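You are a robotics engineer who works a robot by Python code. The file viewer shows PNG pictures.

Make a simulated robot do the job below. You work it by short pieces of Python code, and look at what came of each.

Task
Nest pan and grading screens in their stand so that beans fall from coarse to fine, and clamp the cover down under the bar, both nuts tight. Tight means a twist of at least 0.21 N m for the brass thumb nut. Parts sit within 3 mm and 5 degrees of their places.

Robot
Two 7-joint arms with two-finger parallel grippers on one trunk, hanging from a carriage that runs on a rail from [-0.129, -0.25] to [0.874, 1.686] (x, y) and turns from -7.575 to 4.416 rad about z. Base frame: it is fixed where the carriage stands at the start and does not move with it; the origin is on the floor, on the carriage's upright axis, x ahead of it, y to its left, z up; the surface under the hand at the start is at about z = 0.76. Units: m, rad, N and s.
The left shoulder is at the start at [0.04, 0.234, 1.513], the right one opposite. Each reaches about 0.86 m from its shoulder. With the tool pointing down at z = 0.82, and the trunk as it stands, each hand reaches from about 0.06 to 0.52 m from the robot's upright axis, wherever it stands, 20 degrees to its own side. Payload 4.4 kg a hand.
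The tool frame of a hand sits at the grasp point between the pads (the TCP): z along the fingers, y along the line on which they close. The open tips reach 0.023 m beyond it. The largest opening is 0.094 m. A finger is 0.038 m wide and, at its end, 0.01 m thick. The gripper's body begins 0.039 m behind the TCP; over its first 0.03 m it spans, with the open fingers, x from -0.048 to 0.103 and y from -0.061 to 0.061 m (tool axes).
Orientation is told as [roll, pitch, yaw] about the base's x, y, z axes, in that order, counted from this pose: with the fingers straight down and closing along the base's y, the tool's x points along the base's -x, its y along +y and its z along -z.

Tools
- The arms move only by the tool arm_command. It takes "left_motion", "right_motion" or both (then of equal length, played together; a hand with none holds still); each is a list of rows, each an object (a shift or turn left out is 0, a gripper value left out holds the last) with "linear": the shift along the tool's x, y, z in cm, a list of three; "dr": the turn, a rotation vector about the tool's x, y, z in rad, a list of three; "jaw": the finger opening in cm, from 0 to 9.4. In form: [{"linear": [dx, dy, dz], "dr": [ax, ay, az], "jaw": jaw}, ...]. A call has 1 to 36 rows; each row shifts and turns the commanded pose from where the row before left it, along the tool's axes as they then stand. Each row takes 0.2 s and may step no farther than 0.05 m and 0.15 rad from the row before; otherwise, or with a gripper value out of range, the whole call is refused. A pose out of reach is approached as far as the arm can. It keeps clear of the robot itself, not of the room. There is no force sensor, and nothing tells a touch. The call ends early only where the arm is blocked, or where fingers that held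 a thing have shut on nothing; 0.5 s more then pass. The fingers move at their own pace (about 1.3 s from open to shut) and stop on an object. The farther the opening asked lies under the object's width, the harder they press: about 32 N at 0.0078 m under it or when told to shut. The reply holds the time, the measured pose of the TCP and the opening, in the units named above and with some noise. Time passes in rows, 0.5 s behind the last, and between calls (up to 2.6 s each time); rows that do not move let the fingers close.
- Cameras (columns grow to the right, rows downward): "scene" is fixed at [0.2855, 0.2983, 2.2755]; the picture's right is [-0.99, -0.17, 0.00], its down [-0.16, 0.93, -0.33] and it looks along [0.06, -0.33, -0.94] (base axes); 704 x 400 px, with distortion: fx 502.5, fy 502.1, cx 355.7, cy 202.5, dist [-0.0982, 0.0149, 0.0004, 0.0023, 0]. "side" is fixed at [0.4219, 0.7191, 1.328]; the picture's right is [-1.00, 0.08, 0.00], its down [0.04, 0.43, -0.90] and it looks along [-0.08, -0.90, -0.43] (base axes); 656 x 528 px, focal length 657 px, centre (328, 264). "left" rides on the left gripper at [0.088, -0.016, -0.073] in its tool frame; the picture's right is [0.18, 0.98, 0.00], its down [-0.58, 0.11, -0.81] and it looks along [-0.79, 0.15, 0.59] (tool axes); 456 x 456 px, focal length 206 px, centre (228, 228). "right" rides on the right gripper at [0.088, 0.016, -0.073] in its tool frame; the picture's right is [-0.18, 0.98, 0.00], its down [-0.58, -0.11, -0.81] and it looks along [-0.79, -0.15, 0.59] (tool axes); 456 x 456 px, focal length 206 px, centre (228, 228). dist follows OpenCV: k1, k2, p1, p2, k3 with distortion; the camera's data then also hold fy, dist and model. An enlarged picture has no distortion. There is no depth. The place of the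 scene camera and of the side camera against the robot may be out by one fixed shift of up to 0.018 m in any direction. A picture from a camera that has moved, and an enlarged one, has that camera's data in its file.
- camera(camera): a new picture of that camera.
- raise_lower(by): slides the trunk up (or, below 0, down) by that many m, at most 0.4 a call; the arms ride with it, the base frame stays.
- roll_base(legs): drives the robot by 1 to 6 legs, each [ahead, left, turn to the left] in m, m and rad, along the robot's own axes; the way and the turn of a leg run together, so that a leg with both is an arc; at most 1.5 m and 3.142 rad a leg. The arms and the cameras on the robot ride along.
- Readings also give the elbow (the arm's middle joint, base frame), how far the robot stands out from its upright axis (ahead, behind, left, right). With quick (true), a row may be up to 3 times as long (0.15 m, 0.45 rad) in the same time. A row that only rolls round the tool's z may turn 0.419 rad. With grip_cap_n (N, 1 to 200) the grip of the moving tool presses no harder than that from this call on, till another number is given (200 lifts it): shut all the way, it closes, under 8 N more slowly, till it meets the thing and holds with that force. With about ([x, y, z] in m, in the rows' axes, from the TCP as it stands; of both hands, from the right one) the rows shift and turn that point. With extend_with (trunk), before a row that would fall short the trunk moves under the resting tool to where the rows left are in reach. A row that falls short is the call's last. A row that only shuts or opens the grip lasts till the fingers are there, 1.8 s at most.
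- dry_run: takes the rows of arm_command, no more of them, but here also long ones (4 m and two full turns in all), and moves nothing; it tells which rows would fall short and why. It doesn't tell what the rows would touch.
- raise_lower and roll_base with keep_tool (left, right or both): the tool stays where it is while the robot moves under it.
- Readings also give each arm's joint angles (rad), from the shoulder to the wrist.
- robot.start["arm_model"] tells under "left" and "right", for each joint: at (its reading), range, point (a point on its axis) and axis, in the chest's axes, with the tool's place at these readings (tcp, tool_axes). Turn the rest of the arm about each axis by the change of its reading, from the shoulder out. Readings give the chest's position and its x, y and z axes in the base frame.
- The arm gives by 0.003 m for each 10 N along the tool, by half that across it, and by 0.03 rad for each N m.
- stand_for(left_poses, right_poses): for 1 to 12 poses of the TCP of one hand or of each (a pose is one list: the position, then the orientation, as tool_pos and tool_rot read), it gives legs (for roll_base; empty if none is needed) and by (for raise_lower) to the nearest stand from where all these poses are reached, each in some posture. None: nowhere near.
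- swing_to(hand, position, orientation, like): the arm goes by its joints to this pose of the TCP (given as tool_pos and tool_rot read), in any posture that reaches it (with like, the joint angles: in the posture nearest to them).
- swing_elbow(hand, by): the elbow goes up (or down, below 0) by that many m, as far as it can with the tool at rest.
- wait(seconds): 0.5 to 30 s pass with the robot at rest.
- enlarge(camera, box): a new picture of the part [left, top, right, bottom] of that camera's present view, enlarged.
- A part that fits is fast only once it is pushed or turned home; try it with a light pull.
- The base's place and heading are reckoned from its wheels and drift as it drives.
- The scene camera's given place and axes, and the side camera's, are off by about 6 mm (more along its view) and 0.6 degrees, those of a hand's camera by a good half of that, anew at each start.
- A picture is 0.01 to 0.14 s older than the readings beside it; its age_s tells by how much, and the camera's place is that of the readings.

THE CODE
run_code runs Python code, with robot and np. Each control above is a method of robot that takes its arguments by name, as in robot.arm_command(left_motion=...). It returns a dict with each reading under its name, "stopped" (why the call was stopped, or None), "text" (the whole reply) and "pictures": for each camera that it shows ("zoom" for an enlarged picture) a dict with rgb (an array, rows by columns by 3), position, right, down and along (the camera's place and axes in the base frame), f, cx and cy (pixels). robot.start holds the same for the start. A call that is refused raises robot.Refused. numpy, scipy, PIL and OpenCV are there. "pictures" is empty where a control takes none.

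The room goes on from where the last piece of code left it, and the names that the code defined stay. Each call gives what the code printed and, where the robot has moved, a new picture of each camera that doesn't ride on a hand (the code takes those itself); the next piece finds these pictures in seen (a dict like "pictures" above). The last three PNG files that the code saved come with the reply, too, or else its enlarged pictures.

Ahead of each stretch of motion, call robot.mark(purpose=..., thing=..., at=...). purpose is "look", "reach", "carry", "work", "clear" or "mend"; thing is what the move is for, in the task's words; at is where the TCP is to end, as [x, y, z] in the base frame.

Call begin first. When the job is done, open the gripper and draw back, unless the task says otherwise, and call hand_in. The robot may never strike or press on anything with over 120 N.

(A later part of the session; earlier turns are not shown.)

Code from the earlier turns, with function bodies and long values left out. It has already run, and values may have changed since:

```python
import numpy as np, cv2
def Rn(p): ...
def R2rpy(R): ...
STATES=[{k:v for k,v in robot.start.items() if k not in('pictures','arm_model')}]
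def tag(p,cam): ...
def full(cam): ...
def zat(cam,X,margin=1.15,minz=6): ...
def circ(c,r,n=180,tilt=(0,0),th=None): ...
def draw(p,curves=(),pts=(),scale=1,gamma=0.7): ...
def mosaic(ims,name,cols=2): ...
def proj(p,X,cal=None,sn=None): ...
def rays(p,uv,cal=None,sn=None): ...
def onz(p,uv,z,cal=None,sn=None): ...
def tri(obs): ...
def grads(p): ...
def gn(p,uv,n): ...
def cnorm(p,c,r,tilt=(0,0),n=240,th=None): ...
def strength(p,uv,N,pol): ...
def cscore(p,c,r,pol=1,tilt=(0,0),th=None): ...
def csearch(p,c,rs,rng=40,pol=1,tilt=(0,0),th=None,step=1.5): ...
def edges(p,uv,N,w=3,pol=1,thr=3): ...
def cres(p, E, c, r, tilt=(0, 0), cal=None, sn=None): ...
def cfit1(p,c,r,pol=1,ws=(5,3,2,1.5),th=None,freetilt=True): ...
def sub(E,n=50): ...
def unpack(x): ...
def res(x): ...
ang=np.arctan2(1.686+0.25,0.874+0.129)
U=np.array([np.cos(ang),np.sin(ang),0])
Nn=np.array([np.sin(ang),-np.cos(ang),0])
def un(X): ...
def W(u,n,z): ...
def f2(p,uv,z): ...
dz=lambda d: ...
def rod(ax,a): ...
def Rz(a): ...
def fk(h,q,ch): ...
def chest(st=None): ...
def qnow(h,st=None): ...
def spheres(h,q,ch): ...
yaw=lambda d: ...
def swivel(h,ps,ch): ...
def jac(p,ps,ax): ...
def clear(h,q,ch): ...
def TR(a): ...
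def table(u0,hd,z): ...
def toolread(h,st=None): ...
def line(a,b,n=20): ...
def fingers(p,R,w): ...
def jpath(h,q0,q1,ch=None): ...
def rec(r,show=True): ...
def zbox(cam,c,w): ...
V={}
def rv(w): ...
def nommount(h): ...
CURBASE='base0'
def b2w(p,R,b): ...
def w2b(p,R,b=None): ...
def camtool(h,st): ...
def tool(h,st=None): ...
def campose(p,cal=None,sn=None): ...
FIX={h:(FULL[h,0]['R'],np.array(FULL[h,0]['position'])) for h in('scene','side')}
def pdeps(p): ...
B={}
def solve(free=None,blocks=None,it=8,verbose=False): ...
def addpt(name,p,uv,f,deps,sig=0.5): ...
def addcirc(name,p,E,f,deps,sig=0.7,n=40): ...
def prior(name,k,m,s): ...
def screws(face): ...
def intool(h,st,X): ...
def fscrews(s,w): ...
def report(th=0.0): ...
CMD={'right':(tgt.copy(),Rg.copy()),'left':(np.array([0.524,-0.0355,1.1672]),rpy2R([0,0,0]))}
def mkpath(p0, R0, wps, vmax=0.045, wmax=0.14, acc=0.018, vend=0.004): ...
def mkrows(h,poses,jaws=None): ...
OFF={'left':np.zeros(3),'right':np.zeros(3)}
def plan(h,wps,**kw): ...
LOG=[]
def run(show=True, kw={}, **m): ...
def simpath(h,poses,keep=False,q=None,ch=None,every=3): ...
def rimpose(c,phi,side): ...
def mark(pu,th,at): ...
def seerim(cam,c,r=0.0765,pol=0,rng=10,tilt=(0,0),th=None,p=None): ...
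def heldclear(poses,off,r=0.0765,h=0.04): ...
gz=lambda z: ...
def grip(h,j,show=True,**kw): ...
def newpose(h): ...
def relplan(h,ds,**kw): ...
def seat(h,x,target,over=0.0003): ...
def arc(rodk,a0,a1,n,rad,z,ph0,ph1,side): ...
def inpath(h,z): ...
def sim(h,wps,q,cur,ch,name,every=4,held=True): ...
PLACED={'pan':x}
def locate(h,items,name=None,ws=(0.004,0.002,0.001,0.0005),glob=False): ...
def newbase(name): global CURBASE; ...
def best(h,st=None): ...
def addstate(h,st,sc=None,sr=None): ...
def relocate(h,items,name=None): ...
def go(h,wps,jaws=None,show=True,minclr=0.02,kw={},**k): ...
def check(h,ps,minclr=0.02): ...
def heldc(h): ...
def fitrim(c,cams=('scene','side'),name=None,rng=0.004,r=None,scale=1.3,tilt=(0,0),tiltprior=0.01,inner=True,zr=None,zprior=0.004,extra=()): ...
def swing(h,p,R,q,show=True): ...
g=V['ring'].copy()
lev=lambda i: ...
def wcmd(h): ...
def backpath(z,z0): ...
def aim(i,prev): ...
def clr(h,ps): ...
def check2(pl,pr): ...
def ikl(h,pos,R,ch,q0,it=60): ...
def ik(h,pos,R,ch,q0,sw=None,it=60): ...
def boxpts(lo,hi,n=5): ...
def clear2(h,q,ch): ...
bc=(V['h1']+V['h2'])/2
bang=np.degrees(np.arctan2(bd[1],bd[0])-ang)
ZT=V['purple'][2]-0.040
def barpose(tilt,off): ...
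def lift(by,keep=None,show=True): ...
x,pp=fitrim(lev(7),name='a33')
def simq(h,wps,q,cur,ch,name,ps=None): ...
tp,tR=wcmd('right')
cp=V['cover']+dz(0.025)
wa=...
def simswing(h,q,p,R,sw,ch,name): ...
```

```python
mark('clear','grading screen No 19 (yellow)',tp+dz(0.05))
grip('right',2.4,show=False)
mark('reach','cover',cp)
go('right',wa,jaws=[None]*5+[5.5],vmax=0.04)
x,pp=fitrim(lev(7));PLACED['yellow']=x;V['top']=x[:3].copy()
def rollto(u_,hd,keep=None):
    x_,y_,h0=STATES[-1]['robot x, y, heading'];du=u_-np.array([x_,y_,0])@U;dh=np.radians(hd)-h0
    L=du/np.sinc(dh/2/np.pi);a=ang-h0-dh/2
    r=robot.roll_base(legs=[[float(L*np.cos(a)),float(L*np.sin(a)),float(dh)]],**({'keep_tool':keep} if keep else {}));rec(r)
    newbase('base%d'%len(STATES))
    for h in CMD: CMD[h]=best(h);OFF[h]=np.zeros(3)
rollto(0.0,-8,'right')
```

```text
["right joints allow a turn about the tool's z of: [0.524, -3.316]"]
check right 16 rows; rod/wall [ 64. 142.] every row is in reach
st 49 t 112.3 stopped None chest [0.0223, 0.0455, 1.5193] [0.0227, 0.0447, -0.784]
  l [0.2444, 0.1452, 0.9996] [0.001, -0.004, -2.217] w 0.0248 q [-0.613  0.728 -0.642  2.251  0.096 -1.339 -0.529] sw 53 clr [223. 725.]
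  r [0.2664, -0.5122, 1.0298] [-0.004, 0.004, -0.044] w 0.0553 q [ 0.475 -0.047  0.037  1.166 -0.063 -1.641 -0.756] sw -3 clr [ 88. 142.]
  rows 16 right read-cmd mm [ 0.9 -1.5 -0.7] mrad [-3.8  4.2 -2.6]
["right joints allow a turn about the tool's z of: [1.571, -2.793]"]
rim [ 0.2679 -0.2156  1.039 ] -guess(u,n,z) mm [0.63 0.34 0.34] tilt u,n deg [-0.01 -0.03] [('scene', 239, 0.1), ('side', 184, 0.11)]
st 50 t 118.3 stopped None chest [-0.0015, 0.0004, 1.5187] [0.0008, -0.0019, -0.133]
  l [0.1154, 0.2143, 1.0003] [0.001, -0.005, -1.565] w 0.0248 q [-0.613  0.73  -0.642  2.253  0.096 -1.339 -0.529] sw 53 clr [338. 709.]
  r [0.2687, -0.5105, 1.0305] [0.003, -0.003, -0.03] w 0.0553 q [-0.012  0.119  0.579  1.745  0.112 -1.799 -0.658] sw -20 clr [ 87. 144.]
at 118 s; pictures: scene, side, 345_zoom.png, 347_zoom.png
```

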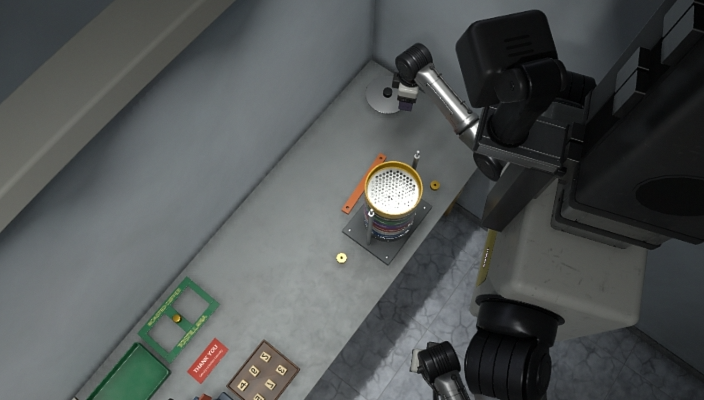

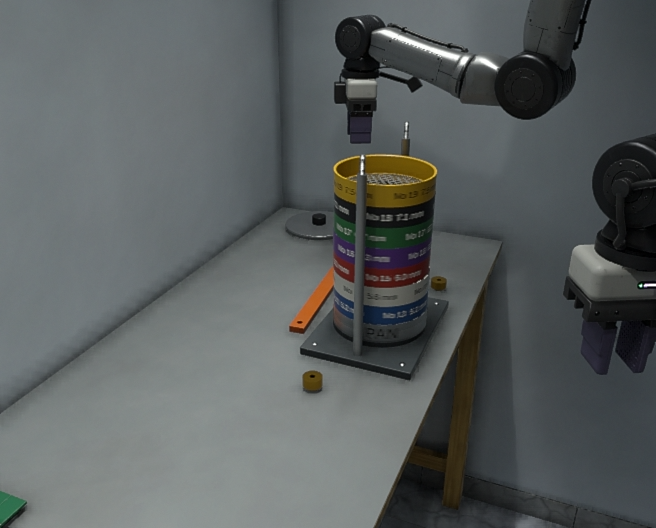

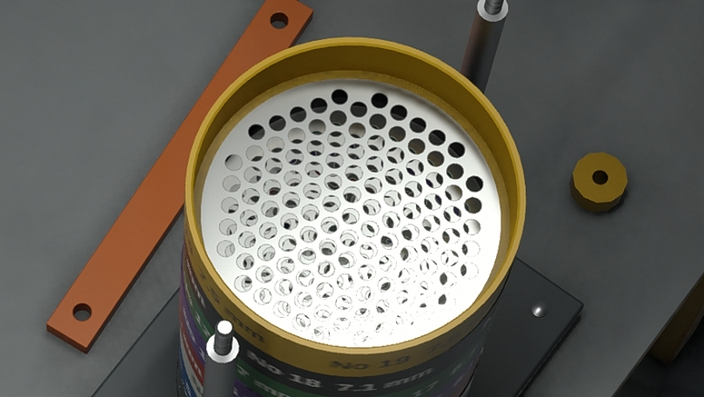

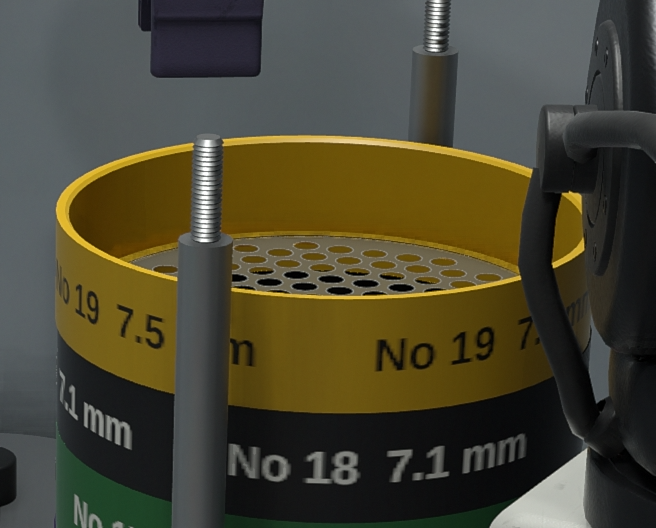

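```python
H={}
for k,r in(('rod1',0.008),('rod2',0.008),('h1',0.005),('h2',0.005),('n1',0.015),('n2',0.015)):
    for cam in FIX: H[cam,k]=zat(cam,circ(V[k]+dz(0.012 if 'rod' in k else 0),r))
def crop(p,X,w,scale,curves=(),pts=(),gamma=0.7):
    c=proj(p,X)[0];q=dict(p);l=int(max(0,c[0]-w/2));t=int(max(0,c[1]-w/2));q['rgb']=p['rgb'][t:t+w,l:l+w];q['cx']=p['cx']-l;q['cy']=p['cy']-t
    return draw(q,curves,np.array(pts)-[l,t] if len(pts) else (),scale,gamma)
ims=[]
for k in('rod1','rod2'):
    cv=[circ(V[k],0.0075,24),circ(V[k]+dz(0.028),0.003,12),circ(V[k]+dz(0.026),0.004,12)]
    ims+=[crop(H['side',k],V[k]+dz(0.013),180,3,cv),crop(H['scene',k],V[k]+dz(0.013),60,9,cv)]
for k in('h1','h2'):
    cv=[circ(V[k],0.005,16)];ims+=[crop(H['side',k],V[k],180,3,cv),crop(H['scene',k],V[k],60,9,cv)]
for k in('n1','n2'):
    cv=[circ(V[k],0.004,16),circ(V[k],0.015,36),circ(V[k]-dz(0.02),0.015,36)];ims+=[crop(H['side',k],V[k]-dz(0.01),180,3,cv),crop(H['scene',k],V[k],90,6,cv)]
mosaic(ims,'a34',4)
newpose('right');mosaic([draw(full('right'),[circ(V['cover'],V['R'][1]),circ(V['h1'],0.005,12),circ(V['h2'],0.005,12)],scale=2)],'b34')
ch=chest();print([np.round(np.array(clear2('right',qnow('right'),(ch[0]-dz(d),ch[1])))*1e3) for d in(0,0.05,0.1,0.13)])
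```

```text
[array([ 87., 144., 129.]), array([ 77., 144., 107.]), array([ 77., 144., 100.]), array([ 77., 144., 100.])]
at 118 s; pictures: b34.png
```

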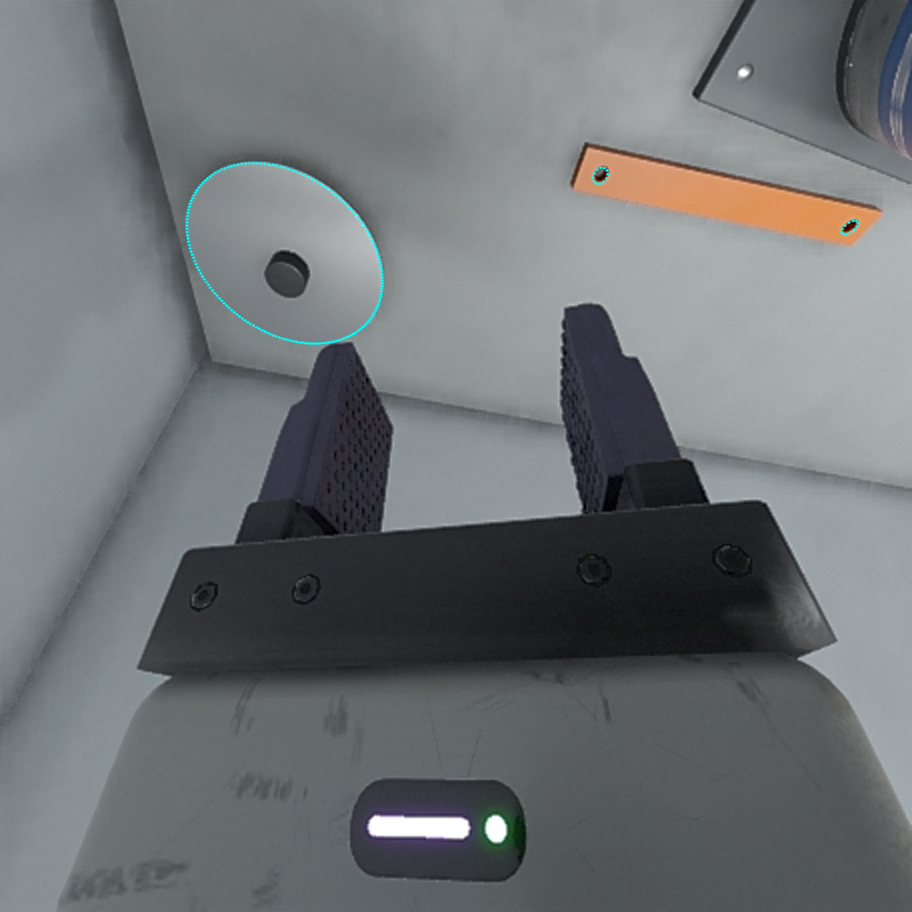

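View /workdir/runs/start0/a34.png

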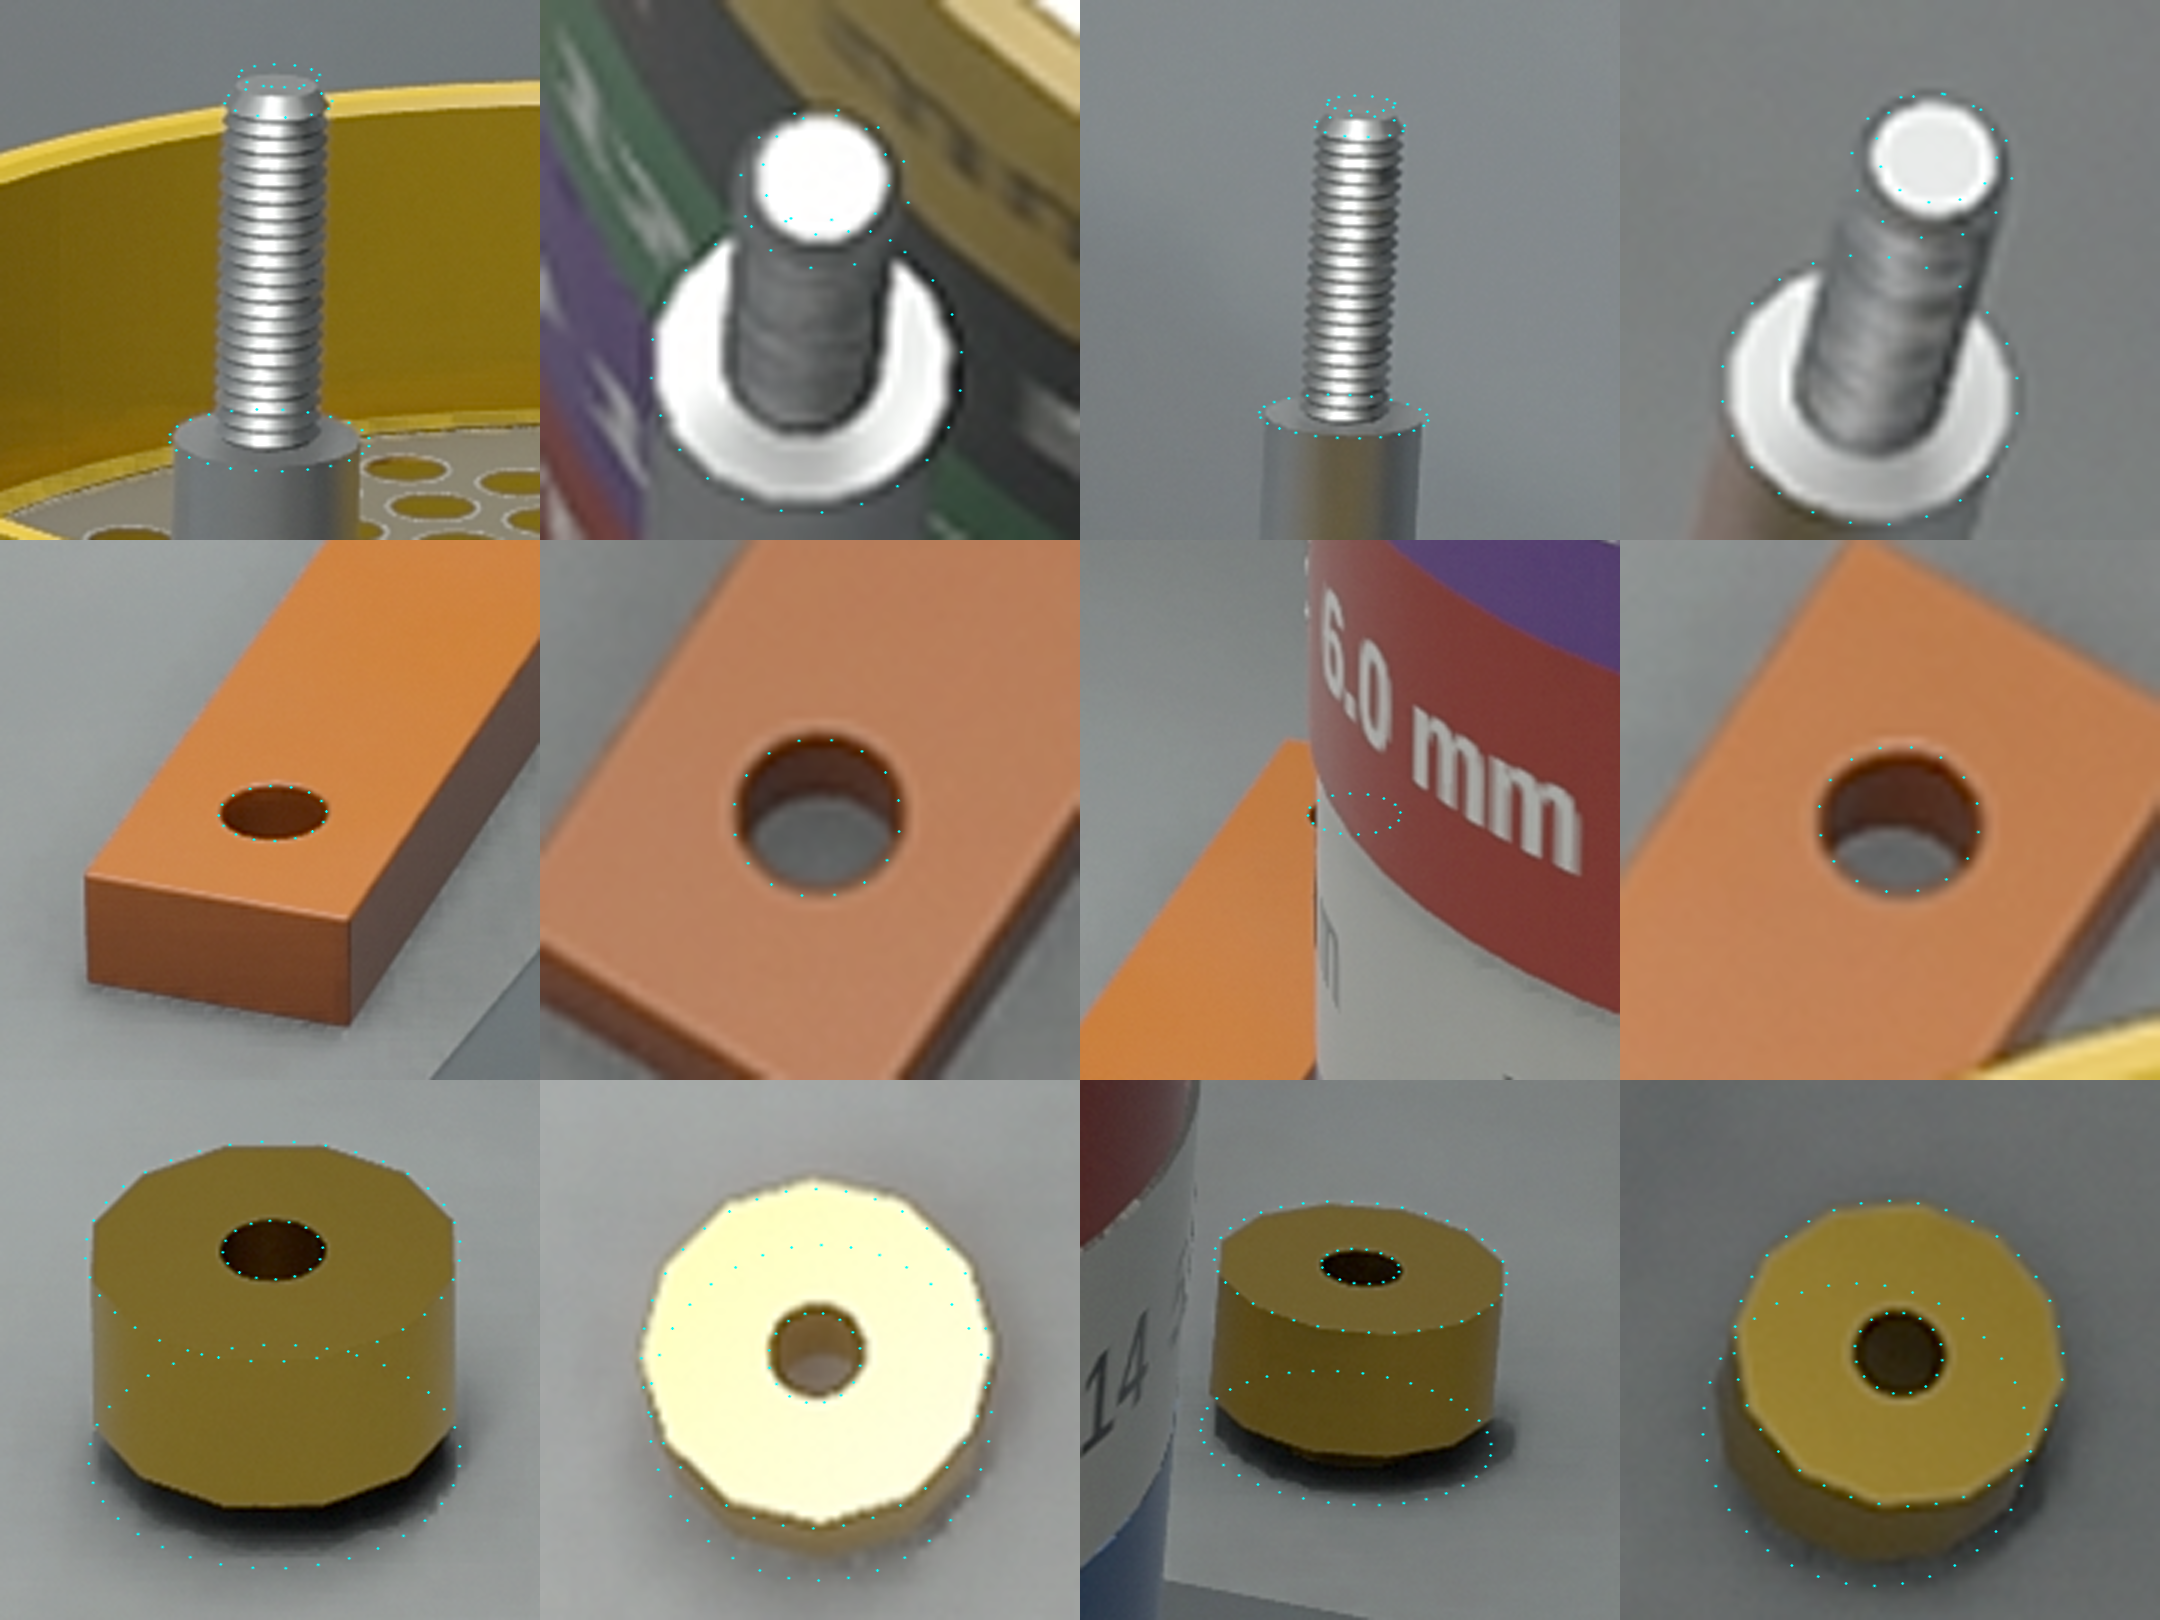

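```python
def uncrop(p,X,w,scale,uv):
    c=proj(p,X)[0];l=int(max(0,c[0]-w/2));t=int(max(0,c[1]-w/2));return (np.array(uv)+.5)/scale-.5+[l,t]
for k,a,b in(('rod1',(276,84),(822-540,177)),('rod2',(1359-1080,110),(1933-1620,157))):
    X,e=tri([(H['side',k],uncrop(H['side',k],V[k]+dz(0.013),180,3,a)),(H['scene',k],uncrop(H['scene',k],V[k]+dz(0.013),60,9,b))]);V['s'+k[-1]]=X;print(k,X,un(X-V[k])*1e3,e)
print(np.linalg.norm(V['s1']-V['s2']),un((V['s1']+V['s2'])/2-g)*1e3)
# corners of the nuts give the flats' direction
NA={}
for k,cs in(('n1',[(820-540,1523-1080),(815-540,1177-1080),(642-540,1352-1080),(994-540,1346-1080)]),('n2',[(2064-1620,1378-1080),(1880-1620,1506-1080),(1962-1620,1497-1080),(1800-1620,1478-1080)])):
    X=onz(H['scene',k],[uncrop(H['scene',k],V[k],90,6,c) for c in cs],V[k][2])-V[k];a=np.degrees(np.arctan2(X[:,1],X[:,0]))%30;print(k,a,np.linalg.norm(X,axis=1));NA[k]=a
RAD={'cover':0.0761,'h1':0.005,'h2':0.005,'n1':0.0042,'n2':0.0042}
def locate2(h,items,name=None,loose=1.0,rng=0.004):
    st=newpose(h);pics={n:zat(h,circ(V[n],RAD[n]*1.08)) for n in items};EE={};keep=B['state',h,st]
    B['state',h,st]=(lambda:keep[0]()*np.array([loose,loose,1,1,1,loose]),keep[1],False)
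    for it,w in enumerate((3,2,1.5)):
        for n,p in pics.items():
            c=V[n];pol=1 if n=='cover' else -1
            if it==0: c,_,s=csearch(p,c,[RAD[n]],rng*p['f']/np.linalg.norm(campose(p)[1]-c),pol,step=1)
            E=edges(p,*cnorm(p,c,RAD[n],n=200 if n=='cover' else 40),w,pol,thr=3);EE[n]=E
            if len(E)>12: addcirc(('c',st,h,n),p,E,lambda n=n:(V[n],RAD[n]),[n],sig=1.0)
            else: B.pop(('c',st,h,n),None)
        sd=solve([('T',h,st)])
    B['state',h,st]=keep;sd=solve([CURBASE,('T',h,st)]);t,R=tool(h)
    print(h,'true',t,'base',V[CURBASE],'true-cmd',np.round((t-b2w(*CMD[h],CURBASE)[0])*1e3,2),'sd',np.round(sd['T',h,st]*1e3,2),[(n,len(EE[n]),round(float(B['c',st,h,n][0]().std()),2)) for n in items if ('c',st,h,n) in B])
    if name: mosaic([draw(pics[n],pts=EE[n]) for n in items],name,4)
locate2('right',['cover','h1','h2'],loose=0.1)
lift(-0.13,show=False)
cp=V['cover']+dz(0.0255)
q1,_=simswing('right',qnow('right'),*w2b(cp+dz(0.05),TR(15)),35,chest(),'precover');jpath('right',qnow('right'),q1)
swing('right',cp+dz(0.05),TR(15),q1)
locate2('right',['cover'])
mosaic([draw(full('right'),[circ(V['cover'],V['R'][1]),circ(V['cover']+dz(0.018),0.0155,40)],scale=2)],'a35')
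```

```text
rod1 [ 0.3144 -0.1254  1.0879] [-0.0048  0.1903 27.3053] [0.0071 0.0071]
rod2 [ 0.2205 -0.3065  1.088 ] [ 0.2786 -0.0214 27.4555] [0.0504 0.0504]
0.20400503160738365 [  0.1156   0.0345 305.3406]
n1 [12.4008 10.2226  8.0698 13.7144] [0.0146 0.016  0.0149 0.0156]
n2 [ 0.5415  0.6142 29.5557  1.9632] [0.0152 0.0152 0.015  0.0156]
right true [ 0.27   -0.51    1.0305] base [ 0.0001 -0.0006  0.0004] true-cmd [ 0.   -0.    0.32] sd [0.28 0.16 0.13 0.48 1.06 0.27] [('cover', 129, 0.44), ('h1', 40, 0.17), ('h2', 31, 0.64)]
right best-cmd [1.8 0.2 0.7]
left best-cmd [ 0.6  0.  -0.2]
  precover   swing [74. 34. 98.] zmin 0.844 [ 0.3   0.8  -0.29  0.88  0.92 -1.21 -0.25] 
0.0 [-0.327   0.4747  0.8999] [ 75. 145.] -19 [ 0.0032 -0.0023 -0.0312]
0.1 [-0.3145  0.5046  0.8939] [ 74. 153.] -14 [ 0.0146 -0.0382  0.0173]
0.2 [-0.3048  0.5293  0.8874] [ 78. 158.] -8 [ 0.0269 -0.0627  0.053 ]
0.3 [-0.2991  0.5493  0.8802] [ 86. 145.] -2 [ 0.0397 -0.0761  0.0745]
0.4 [-0.2987  0.5652  0.8724] [ 99. 129.] 4 [ 0.0516 -0.0795  0.081 ]
0.5 [-0.3044  0.5776  0.8643] [105. 114.] 9 [ 0.0611 -0.074   0.0717]
0.6 [-0.3168  0.5871  0.8567] [114.  98.] 15 [ 0.0659 -0.0616  0.0463]
0.7 [-0.3364  0.5944  0.8501] [125.  84.] 20 [ 0.064  -0.0446  0.0044]
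0.8 [-0.3632  0.5996  0.8456] [138.  70.] 25 [ 0.0532 -0.0262 -0.0537]
0.9 [-0.3971  0.6031  0.8442] [153.  56.] 30 [ 0.0321 -0.0099 -0.1277]
1.0 [-0.4377  0.6048  0.8467] [169.  34.] 35 [-0.     -0.     -0.2166]
st 52 t 122.6 stopped None chest [0.0003, 0.0007, 1.388] [0.0008, -0.0019, -0.133]
  l [0.1166, 0.2135, 0.871] [0.001, -0.005, -1.565] w 0.0248 q [-0.613  0.731 -0.644  2.253  0.096 -1.339 -0.527] sw 53 clr [338. 710.]
  r [0.3344, -0.6669, 0.8479] [0.002, 0.002, -0.214] w 0.0553 q [ 0.297  0.794 -0.274  0.88   0.904 -1.213 -0.255] sw 34 clr [167.  35.]
right true [ 0.3353 -0.667   0.8466] base [ 0.0001 -0.0007  0.0003] true-cmd [-0.63  0.4  -0.1 ] sd [0.13 0.13 0.18 1.15 1.18 1.66] [('cover', 100, 0.32)]
at 123 s; pictures: scene, side, a35.png
```

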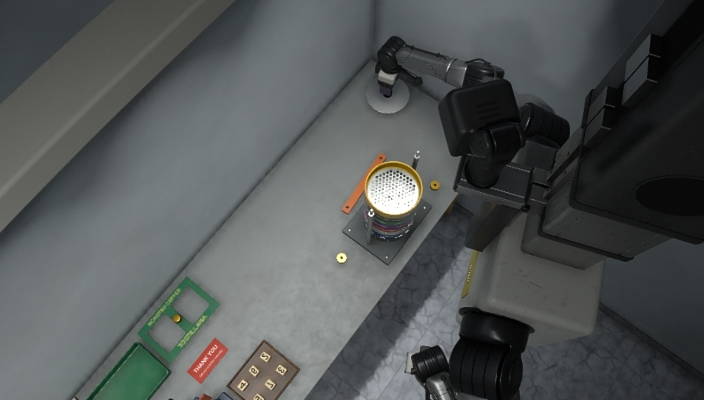

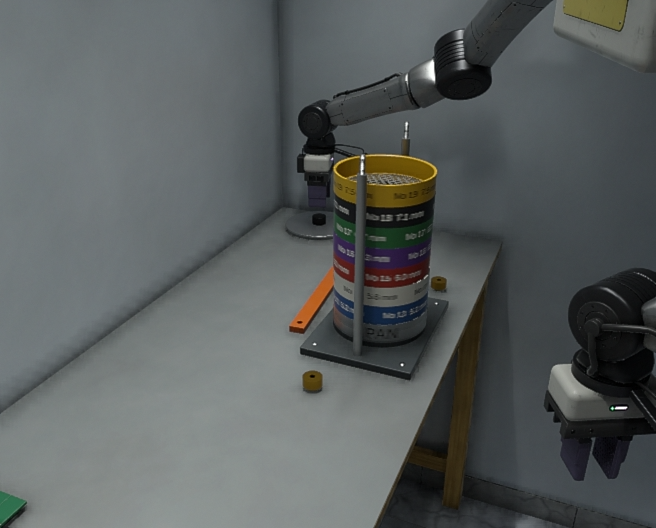

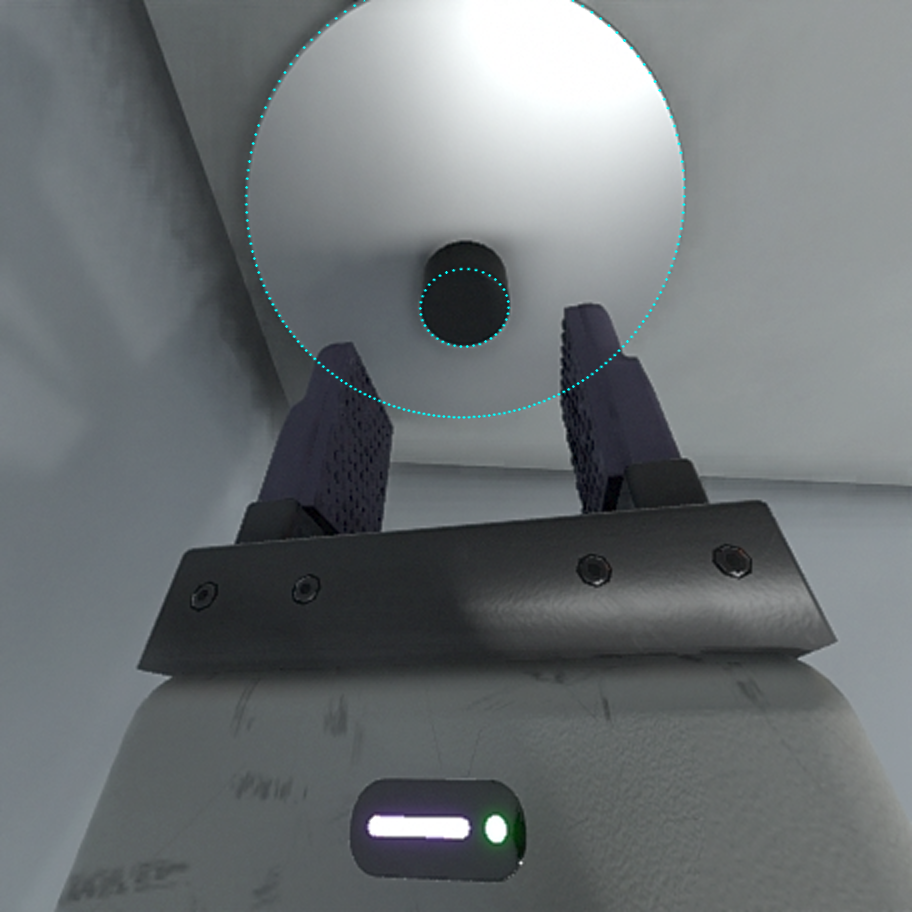

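```python
go('right',[(cp,TR(15))],vmax=0.018,acc=0.008,vend=0.002,show=False)
newpose('right');e=tool('right')[0]-cp;print(e*1e3);assert np.abs(e).max()<0.0025
grip('right',0,show=False);print(STATES[-1]['right_grip_width']);assert 0.026<STATES[-1]['right_grip_width']<0.034
newpose('right');t,R=tool('right');coff=R.T@(V['cover']-t);coff[1]=0;print(coff)
mark('carry','cover',gz(1.068))
lift(0.11,show=False)
wps=[(gz(1.097)+Nn*0.235,TR(40),0.11),(gz(1.087),TR(50))]
ps=plan('right',wps,vmax=0.038,acc=0.012)
cc=[(round(float(np.linalg.norm(p[:2]-g[:2])-0.153)*1e3),round(float(p[2]-0.037-1.039)*1e3)) for p,R in ps];print(cc,heldclear(ps,np.zeros(3)).min())
assert all(max(a,b)>=9 for a,b in cc)
check('right',ps);run(right=(ps,None))
newpose('right');t,R=tool('right');c=t+R@coff
x,pp=fitrim(c,r=0.0761,inner=False,name='a36',zprior=0.0005,zr=0.001);print('off',un(x[:3]-lev(7))*1e3)
```

```text
check right 6 rows; rod/wall [121.  34.] every row is in reach
["right joints allow a turn about the tool's z of: [3.665, -2.618]"]
[ 0.3796  0.8381 -0.9688]
["right joints allow a turn about the tool's z of: [3.665, -2.618]"]
0.031
[-0.0003  0.      0.0244]
right best-cmd [-0.2  0.7 -0.5]
left best-cmd [-0.3  0.2 -0.4]
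[(297, -166), (282, -157), (259, -143), (233, -126), (208, -109), (184, -93), (161, -76), (141, -60), (122, -43), (106, -26), (90, -10), (67, 4), (36, 13), (1, 17), (-35, 16), (-71, 14), (-108, 13), (-134, 12), (-150, 11), (-152, 11)] 18
check right 20 rows; rod/wall [61. 42.] every row is in reach
st 56 t 131.4 stopped None chest [-0.0014, 0.0001, 1.4981] [0.0007, -0.0019, -0.133]
  l [0.1157, 0.2143, 0.9812] [0.001, -0.005, -1.565] w 0.0248 q [-0.614  0.728 -0.641  2.251  0.096 -1.339 -0.531] sw 53 clr [338. 709.]
  r [0.267, -0.2161, 1.0885] [0.0, 0.0, 0.396] w 0.031 q [ 0.091  0.602 -0.716  2.257  0.531 -1.862  0.419] sw 51 clr [68. 91.]
  rows 20 right read-cmd mm [-0.2 -0.6  1.5] mrad [0.  0.  1.6]
["right joints allow a turn about the tool's z of: [2.967, -4.538]"]
rim [ 0.2672 -0.2159  1.0626] -guess(u,n,z) mm [ 0.84  0.39 -0.52] tilt u,n deg [-0.03 -0.11] [('scene', 141, 0.27), ('side', 163, 0.31)]
off [ 0.1072 -0.1507 23.9594]
at 131 s; pictures: scene, side, a36.png
```

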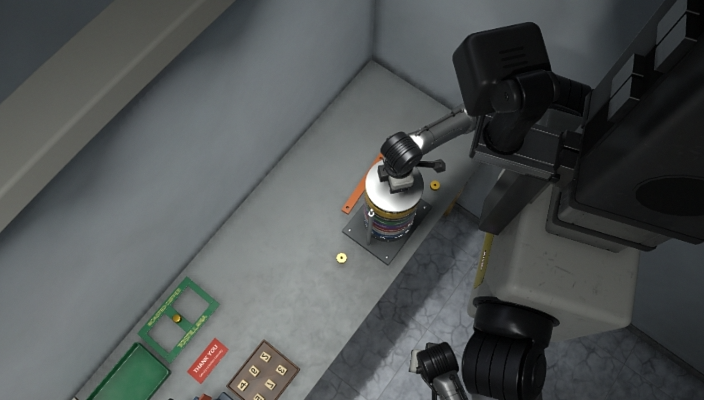

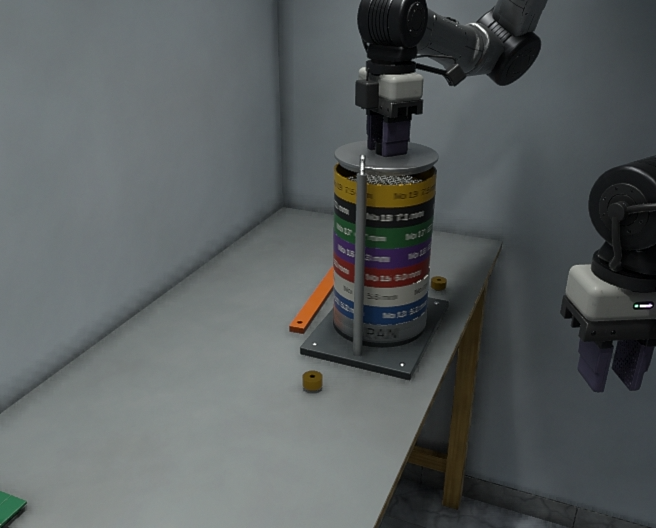

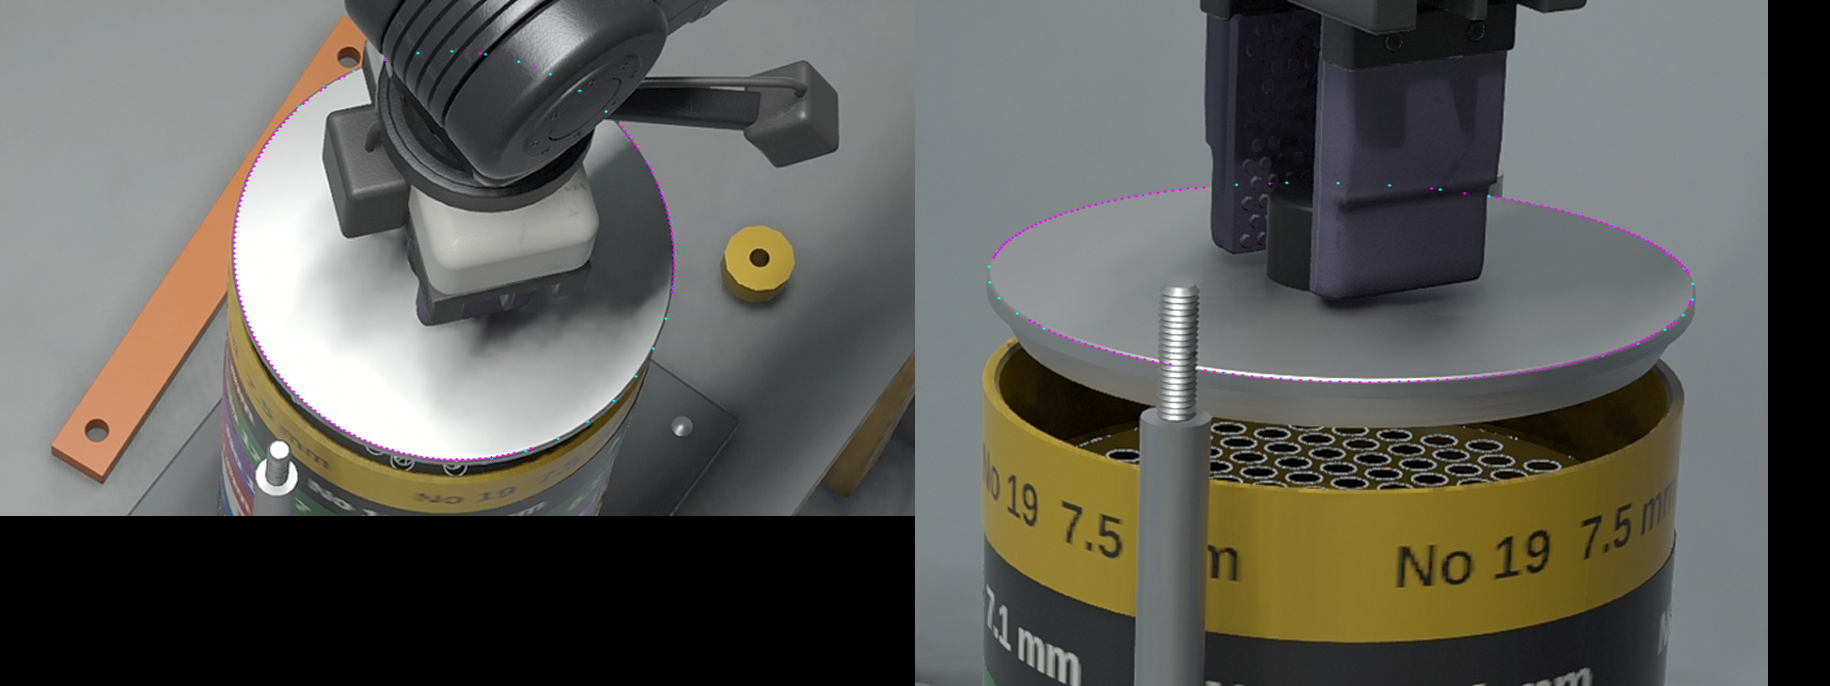

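```python
seat('right',x,gz(1.0425)+W(0.0002,0.0001,0),over=0.0015)
x,pp=fitrim(gz(1.0425),r=0.0761,inner=False,name='a37',zr=0.002);PLACED['cover']=x
tp,tR=wcmd('right')
for tilt,off in((15,0.012),(10,0.018),(0,0.03)):
    p,R=barpose(tilt,off);print(tilt,off,un(p))
    q,cur=simq('right',[(tp+dz(0.04),tR,0.014),(W(-0.10,0.50,1.09),TR(90),0.08),(p+W(-0.005,0.015,0.12),R,0.03),(p+dz(0.05),R,0.02),(p,R)],qnow('right'),CMD['right'],chest(),'bar')
    for up in(0.0,0.06):
        ch=(chest()[0]+dz(up),chest()[1]);R2=Rz(np.radians(-bang))@R;p2=gz(1.096+0.012)+Rz(np.radians(-bang))@(p-bc)
        simq('right',[(p+W(0.0,0.03,0.15),R,0.05),(p+W(0.06,0.035,0.35),R2,0.07),(p2,R2)],q,(cur[0]+dz(up),cur[1]),ch,'bar in')
```

```text
st 57 t 132.6 stopped None chest [-0.0013, -0.0001, 1.4982] [0.0007, -0.002, -0.133]
  l [0.1158, 0.214, 0.9813] [0.001, -0.005, -1.565] w 0.0248 q [-0.614  0.728 -0.641  2.251  0.096 -1.339 -0.531] sw 53 clr [338. 708.]
  r [0.267, -0.2161, 1.0673] [0.0, 0.0, 0.396] w 0.031 q [ 0.077  0.599 -0.731  2.206  0.503 -1.806  0.401] sw 52 clr [58. 91.]
  rows 5 right read-cmd mm [-0.4 -0.6  1.9] mrad [0.  0.  1.6]
["right joints allow a turn about the tool's z of: [2.793, -4.538]"]
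rim [ 0.2681 -0.2156  1.0425] -guess(u,n,z) mm [ 0.73  0.48 -0.  ] tilt u,n deg [-0.06 -0.19] [('scene', 132, 0.32), ('side', 164, 0.28)]
15 0.012 [-0.1404  0.4704  0.7889]
  bar        19 rod/wall/stack [42. 69.  7.] sw 50 58 50  j4 [0.89 2.27] j6min -1.89 q [ 0.27  0.46 -0.79  0.89  1.   -0.77 -1.25]
  bar in     20 rod/wall/stack [45. 23. 26.] sw 51 61 61  j4 [0.93 2.39] j6min -1.51 q [ 0.12  0.86 -0.73  2.39  0.76 -1.5  -0.17]
  bar in     18 rod/wall/stack [45. 27. 27.] sw 51 61 61  j4 [0.93 2.24] j6min -1.39 q [ 0.05  0.82 -0.76  2.24  0.67 -1.37 -0.26]
10 0.018 [-0.1444  0.4707  0.7877]
  bar        19 rod/wall/stack [37. 72.  7.] sw 51 58 52  j4 [0.9  2.27] j6min -1.89 q [ 0.28  0.46 -0.82  0.9   0.89 -0.8  -1.13]
  bar in     20 rod/wall/stack [40. 32. 27.] sw 52 61 61  j4 [0.95 2.38] j6min -1.61 q [ 0.16  0.84 -0.76  2.38  0.74 -1.61 -0.15]
  bar in     18 rod/wall/stack [41. 35. 27.] sw 52 61 61  j4 [0.94 2.24] j6min -1.48 q [ 0.08  0.81 -0.79  2.24  0.64 -1.47 -0.23]
0 0.03 [-0.1524  0.4714  0.7848]
  bar        20 rod/wall/stack [27. 78.  6.] sw 51 59 55  j4 [0.9  2.26] j6min -1.89 q [ 0.31  0.44 -0.89  0.9   0.69 -0.88 -0.94]
  bar in     20 rod/wall/stack [30. 51. 20.] sw 55 61 61  j4 [0.94 2.36] j6min -1.81 q [ 0.22  0.79 -0.82  2.36  0.71 -1.81 -0.12]
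  bar in     18 rod/wall/stack [31. 52. 21.] sw 55 62 62  j4 [0.93 2.22] j6min -1.66 q [ 0.15  0.77 -0.86  2.22  0.6  -1.66 -0.19]
at 133 s; pictures: scene, side, a37.png
```

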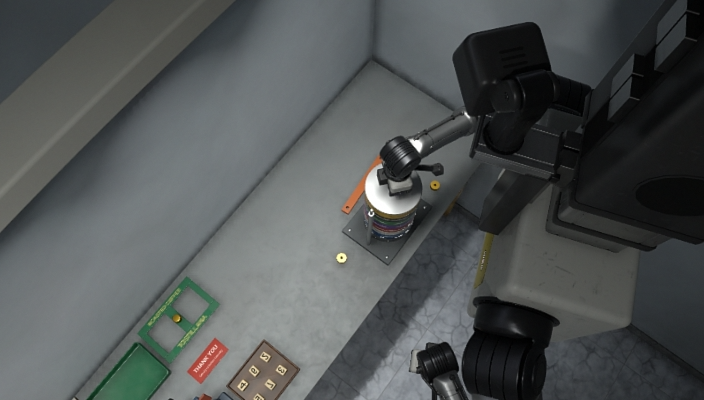

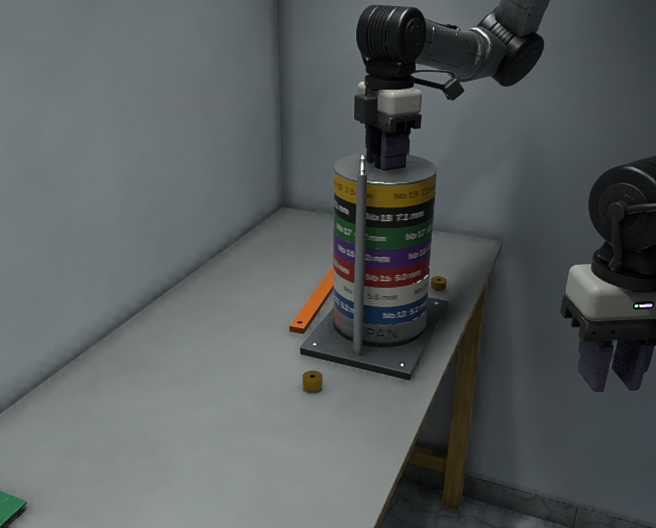

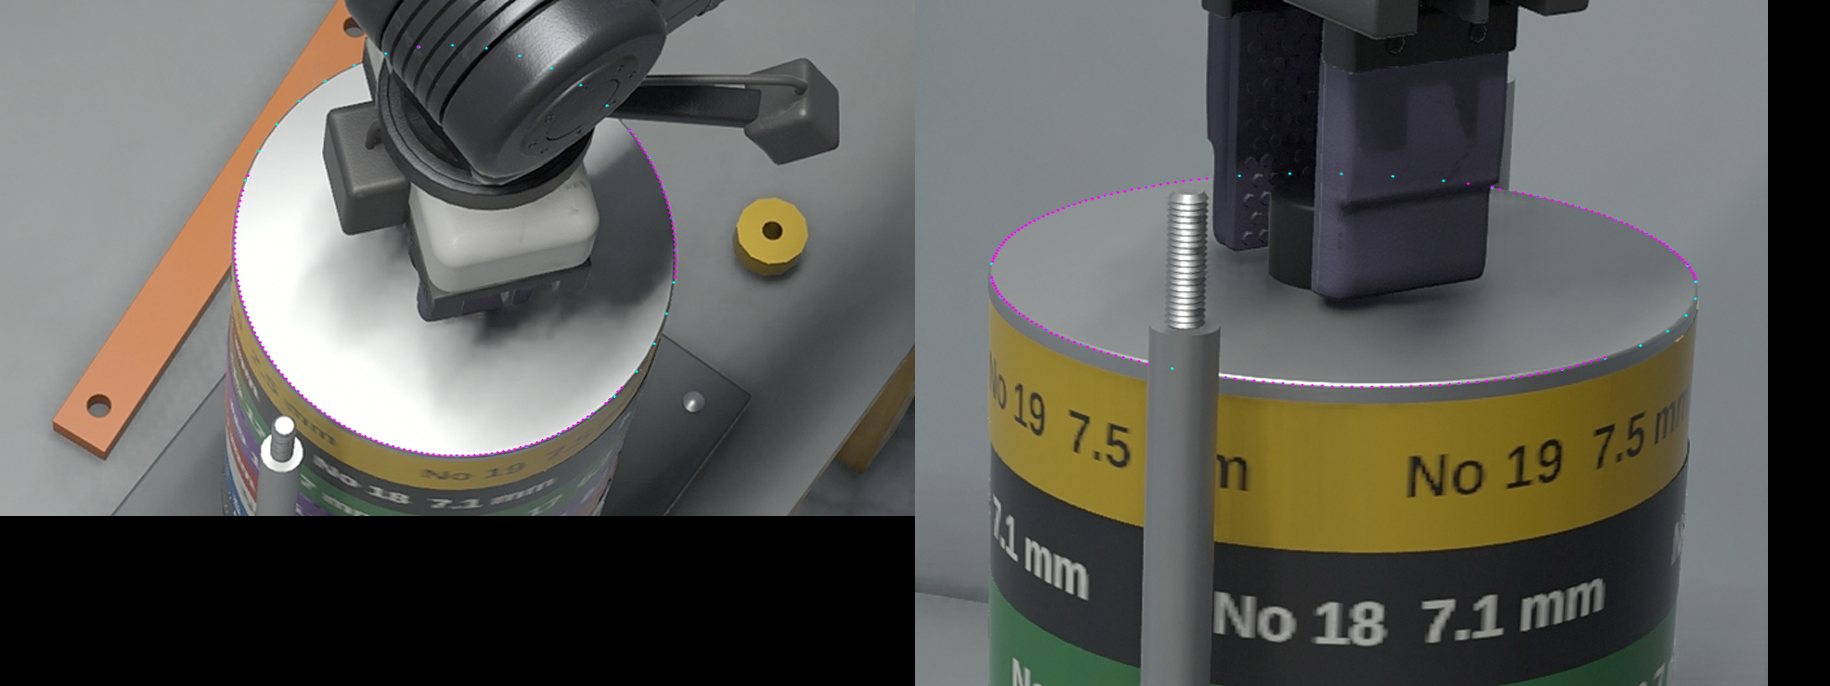

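```python
mark('clear','cover',tp+dz(0.04))
grip('right',4.6,show=False)
p,R=barpose(12,0.013);bpp,bRR=p,R
mark('reach','bar',p)
wb=[(tp+dz(0.045),tR,0.014),(W(-0.10,0.505,1.095),TR(90),0.08),(p+W(-0.005,0.018,0.12),R,0.03),(p+dz(0.045),R,0.02),(p,R)]
ps=plan('right',wb,vmax=0.038,acc=0.011,vend=0.002)
q=qnow('right');o=[]
for a,b in ps: q,e=ik('right',a,b,chest(),q);o.append(np.round(np.array(clear2('right',q,chest()))*1e3))
print(np.array(o).T);assert np.min(o[2:])>18
check('right',ps);run(right=(ps,None))
newpose('right');t,Rt=tool('right');print(un(t-p)*1e3)
F=fingers(t,Rt,0.046)
mosaic([draw(zat('side',np.vstack([F,V['h1']])),[F],scale=1.4),draw(full('right'),[circ(V['h1'],0.005,12),circ(V['h2'],0.005,12)],scale=1.6)],'a38')
```

```text
["right joints allow a turn about the tool's z of: [2.793, -4.538]"]
[[ 61.  71.  82.  67.  63.  79. 100. 118. 114.  98.  84.  75.  67.  57.  47.  42.  38.  37.]
 [ 92.  94.  95.  88.  84.  82.  81.  80.  75.  73.  74.  78.  88. 106. 128. 147. 159. 161.]
 [  6.  24.  42.  40.  37.  33.  30.  36.  47.  37.  37.  39.  37.  29.  23.  23.  23.  23.]]
check right 18 rows; rod/wall [37. 73.] every row is in reach
st 59 t 137.3 stopped None chest [-0.0012, 0.0001, 1.4981] [0.0007, -0.002, -0.133]
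  l [0.1159, 0.2141, 0.9813] [0.001, -0.005, -1.565] w 0.0248 q [-0.614  0.728 -0.641  2.251  0.096 -1.339 -0.531] sw 53 clr [338. 709.]
  r [0.3526, -0.34, 0.789] [0.0, -0.211, 1.18] w 0.0457 q [ 0.295  0.469 -0.876  0.899  0.969 -0.763 -1.143] sw 55 clr [ 40. 160.]
  rows 18 right read-cmd mm [-0.3  0.3  0.8] mrad [ 1.4 -0.6 -0.7]
["right joints allow a turn about the tool's z of: [5.061, -1.92]"]
[ 0.7119 -0.4916 -0.0922]
at 137 s; pictures: scene, side, a38.png
```

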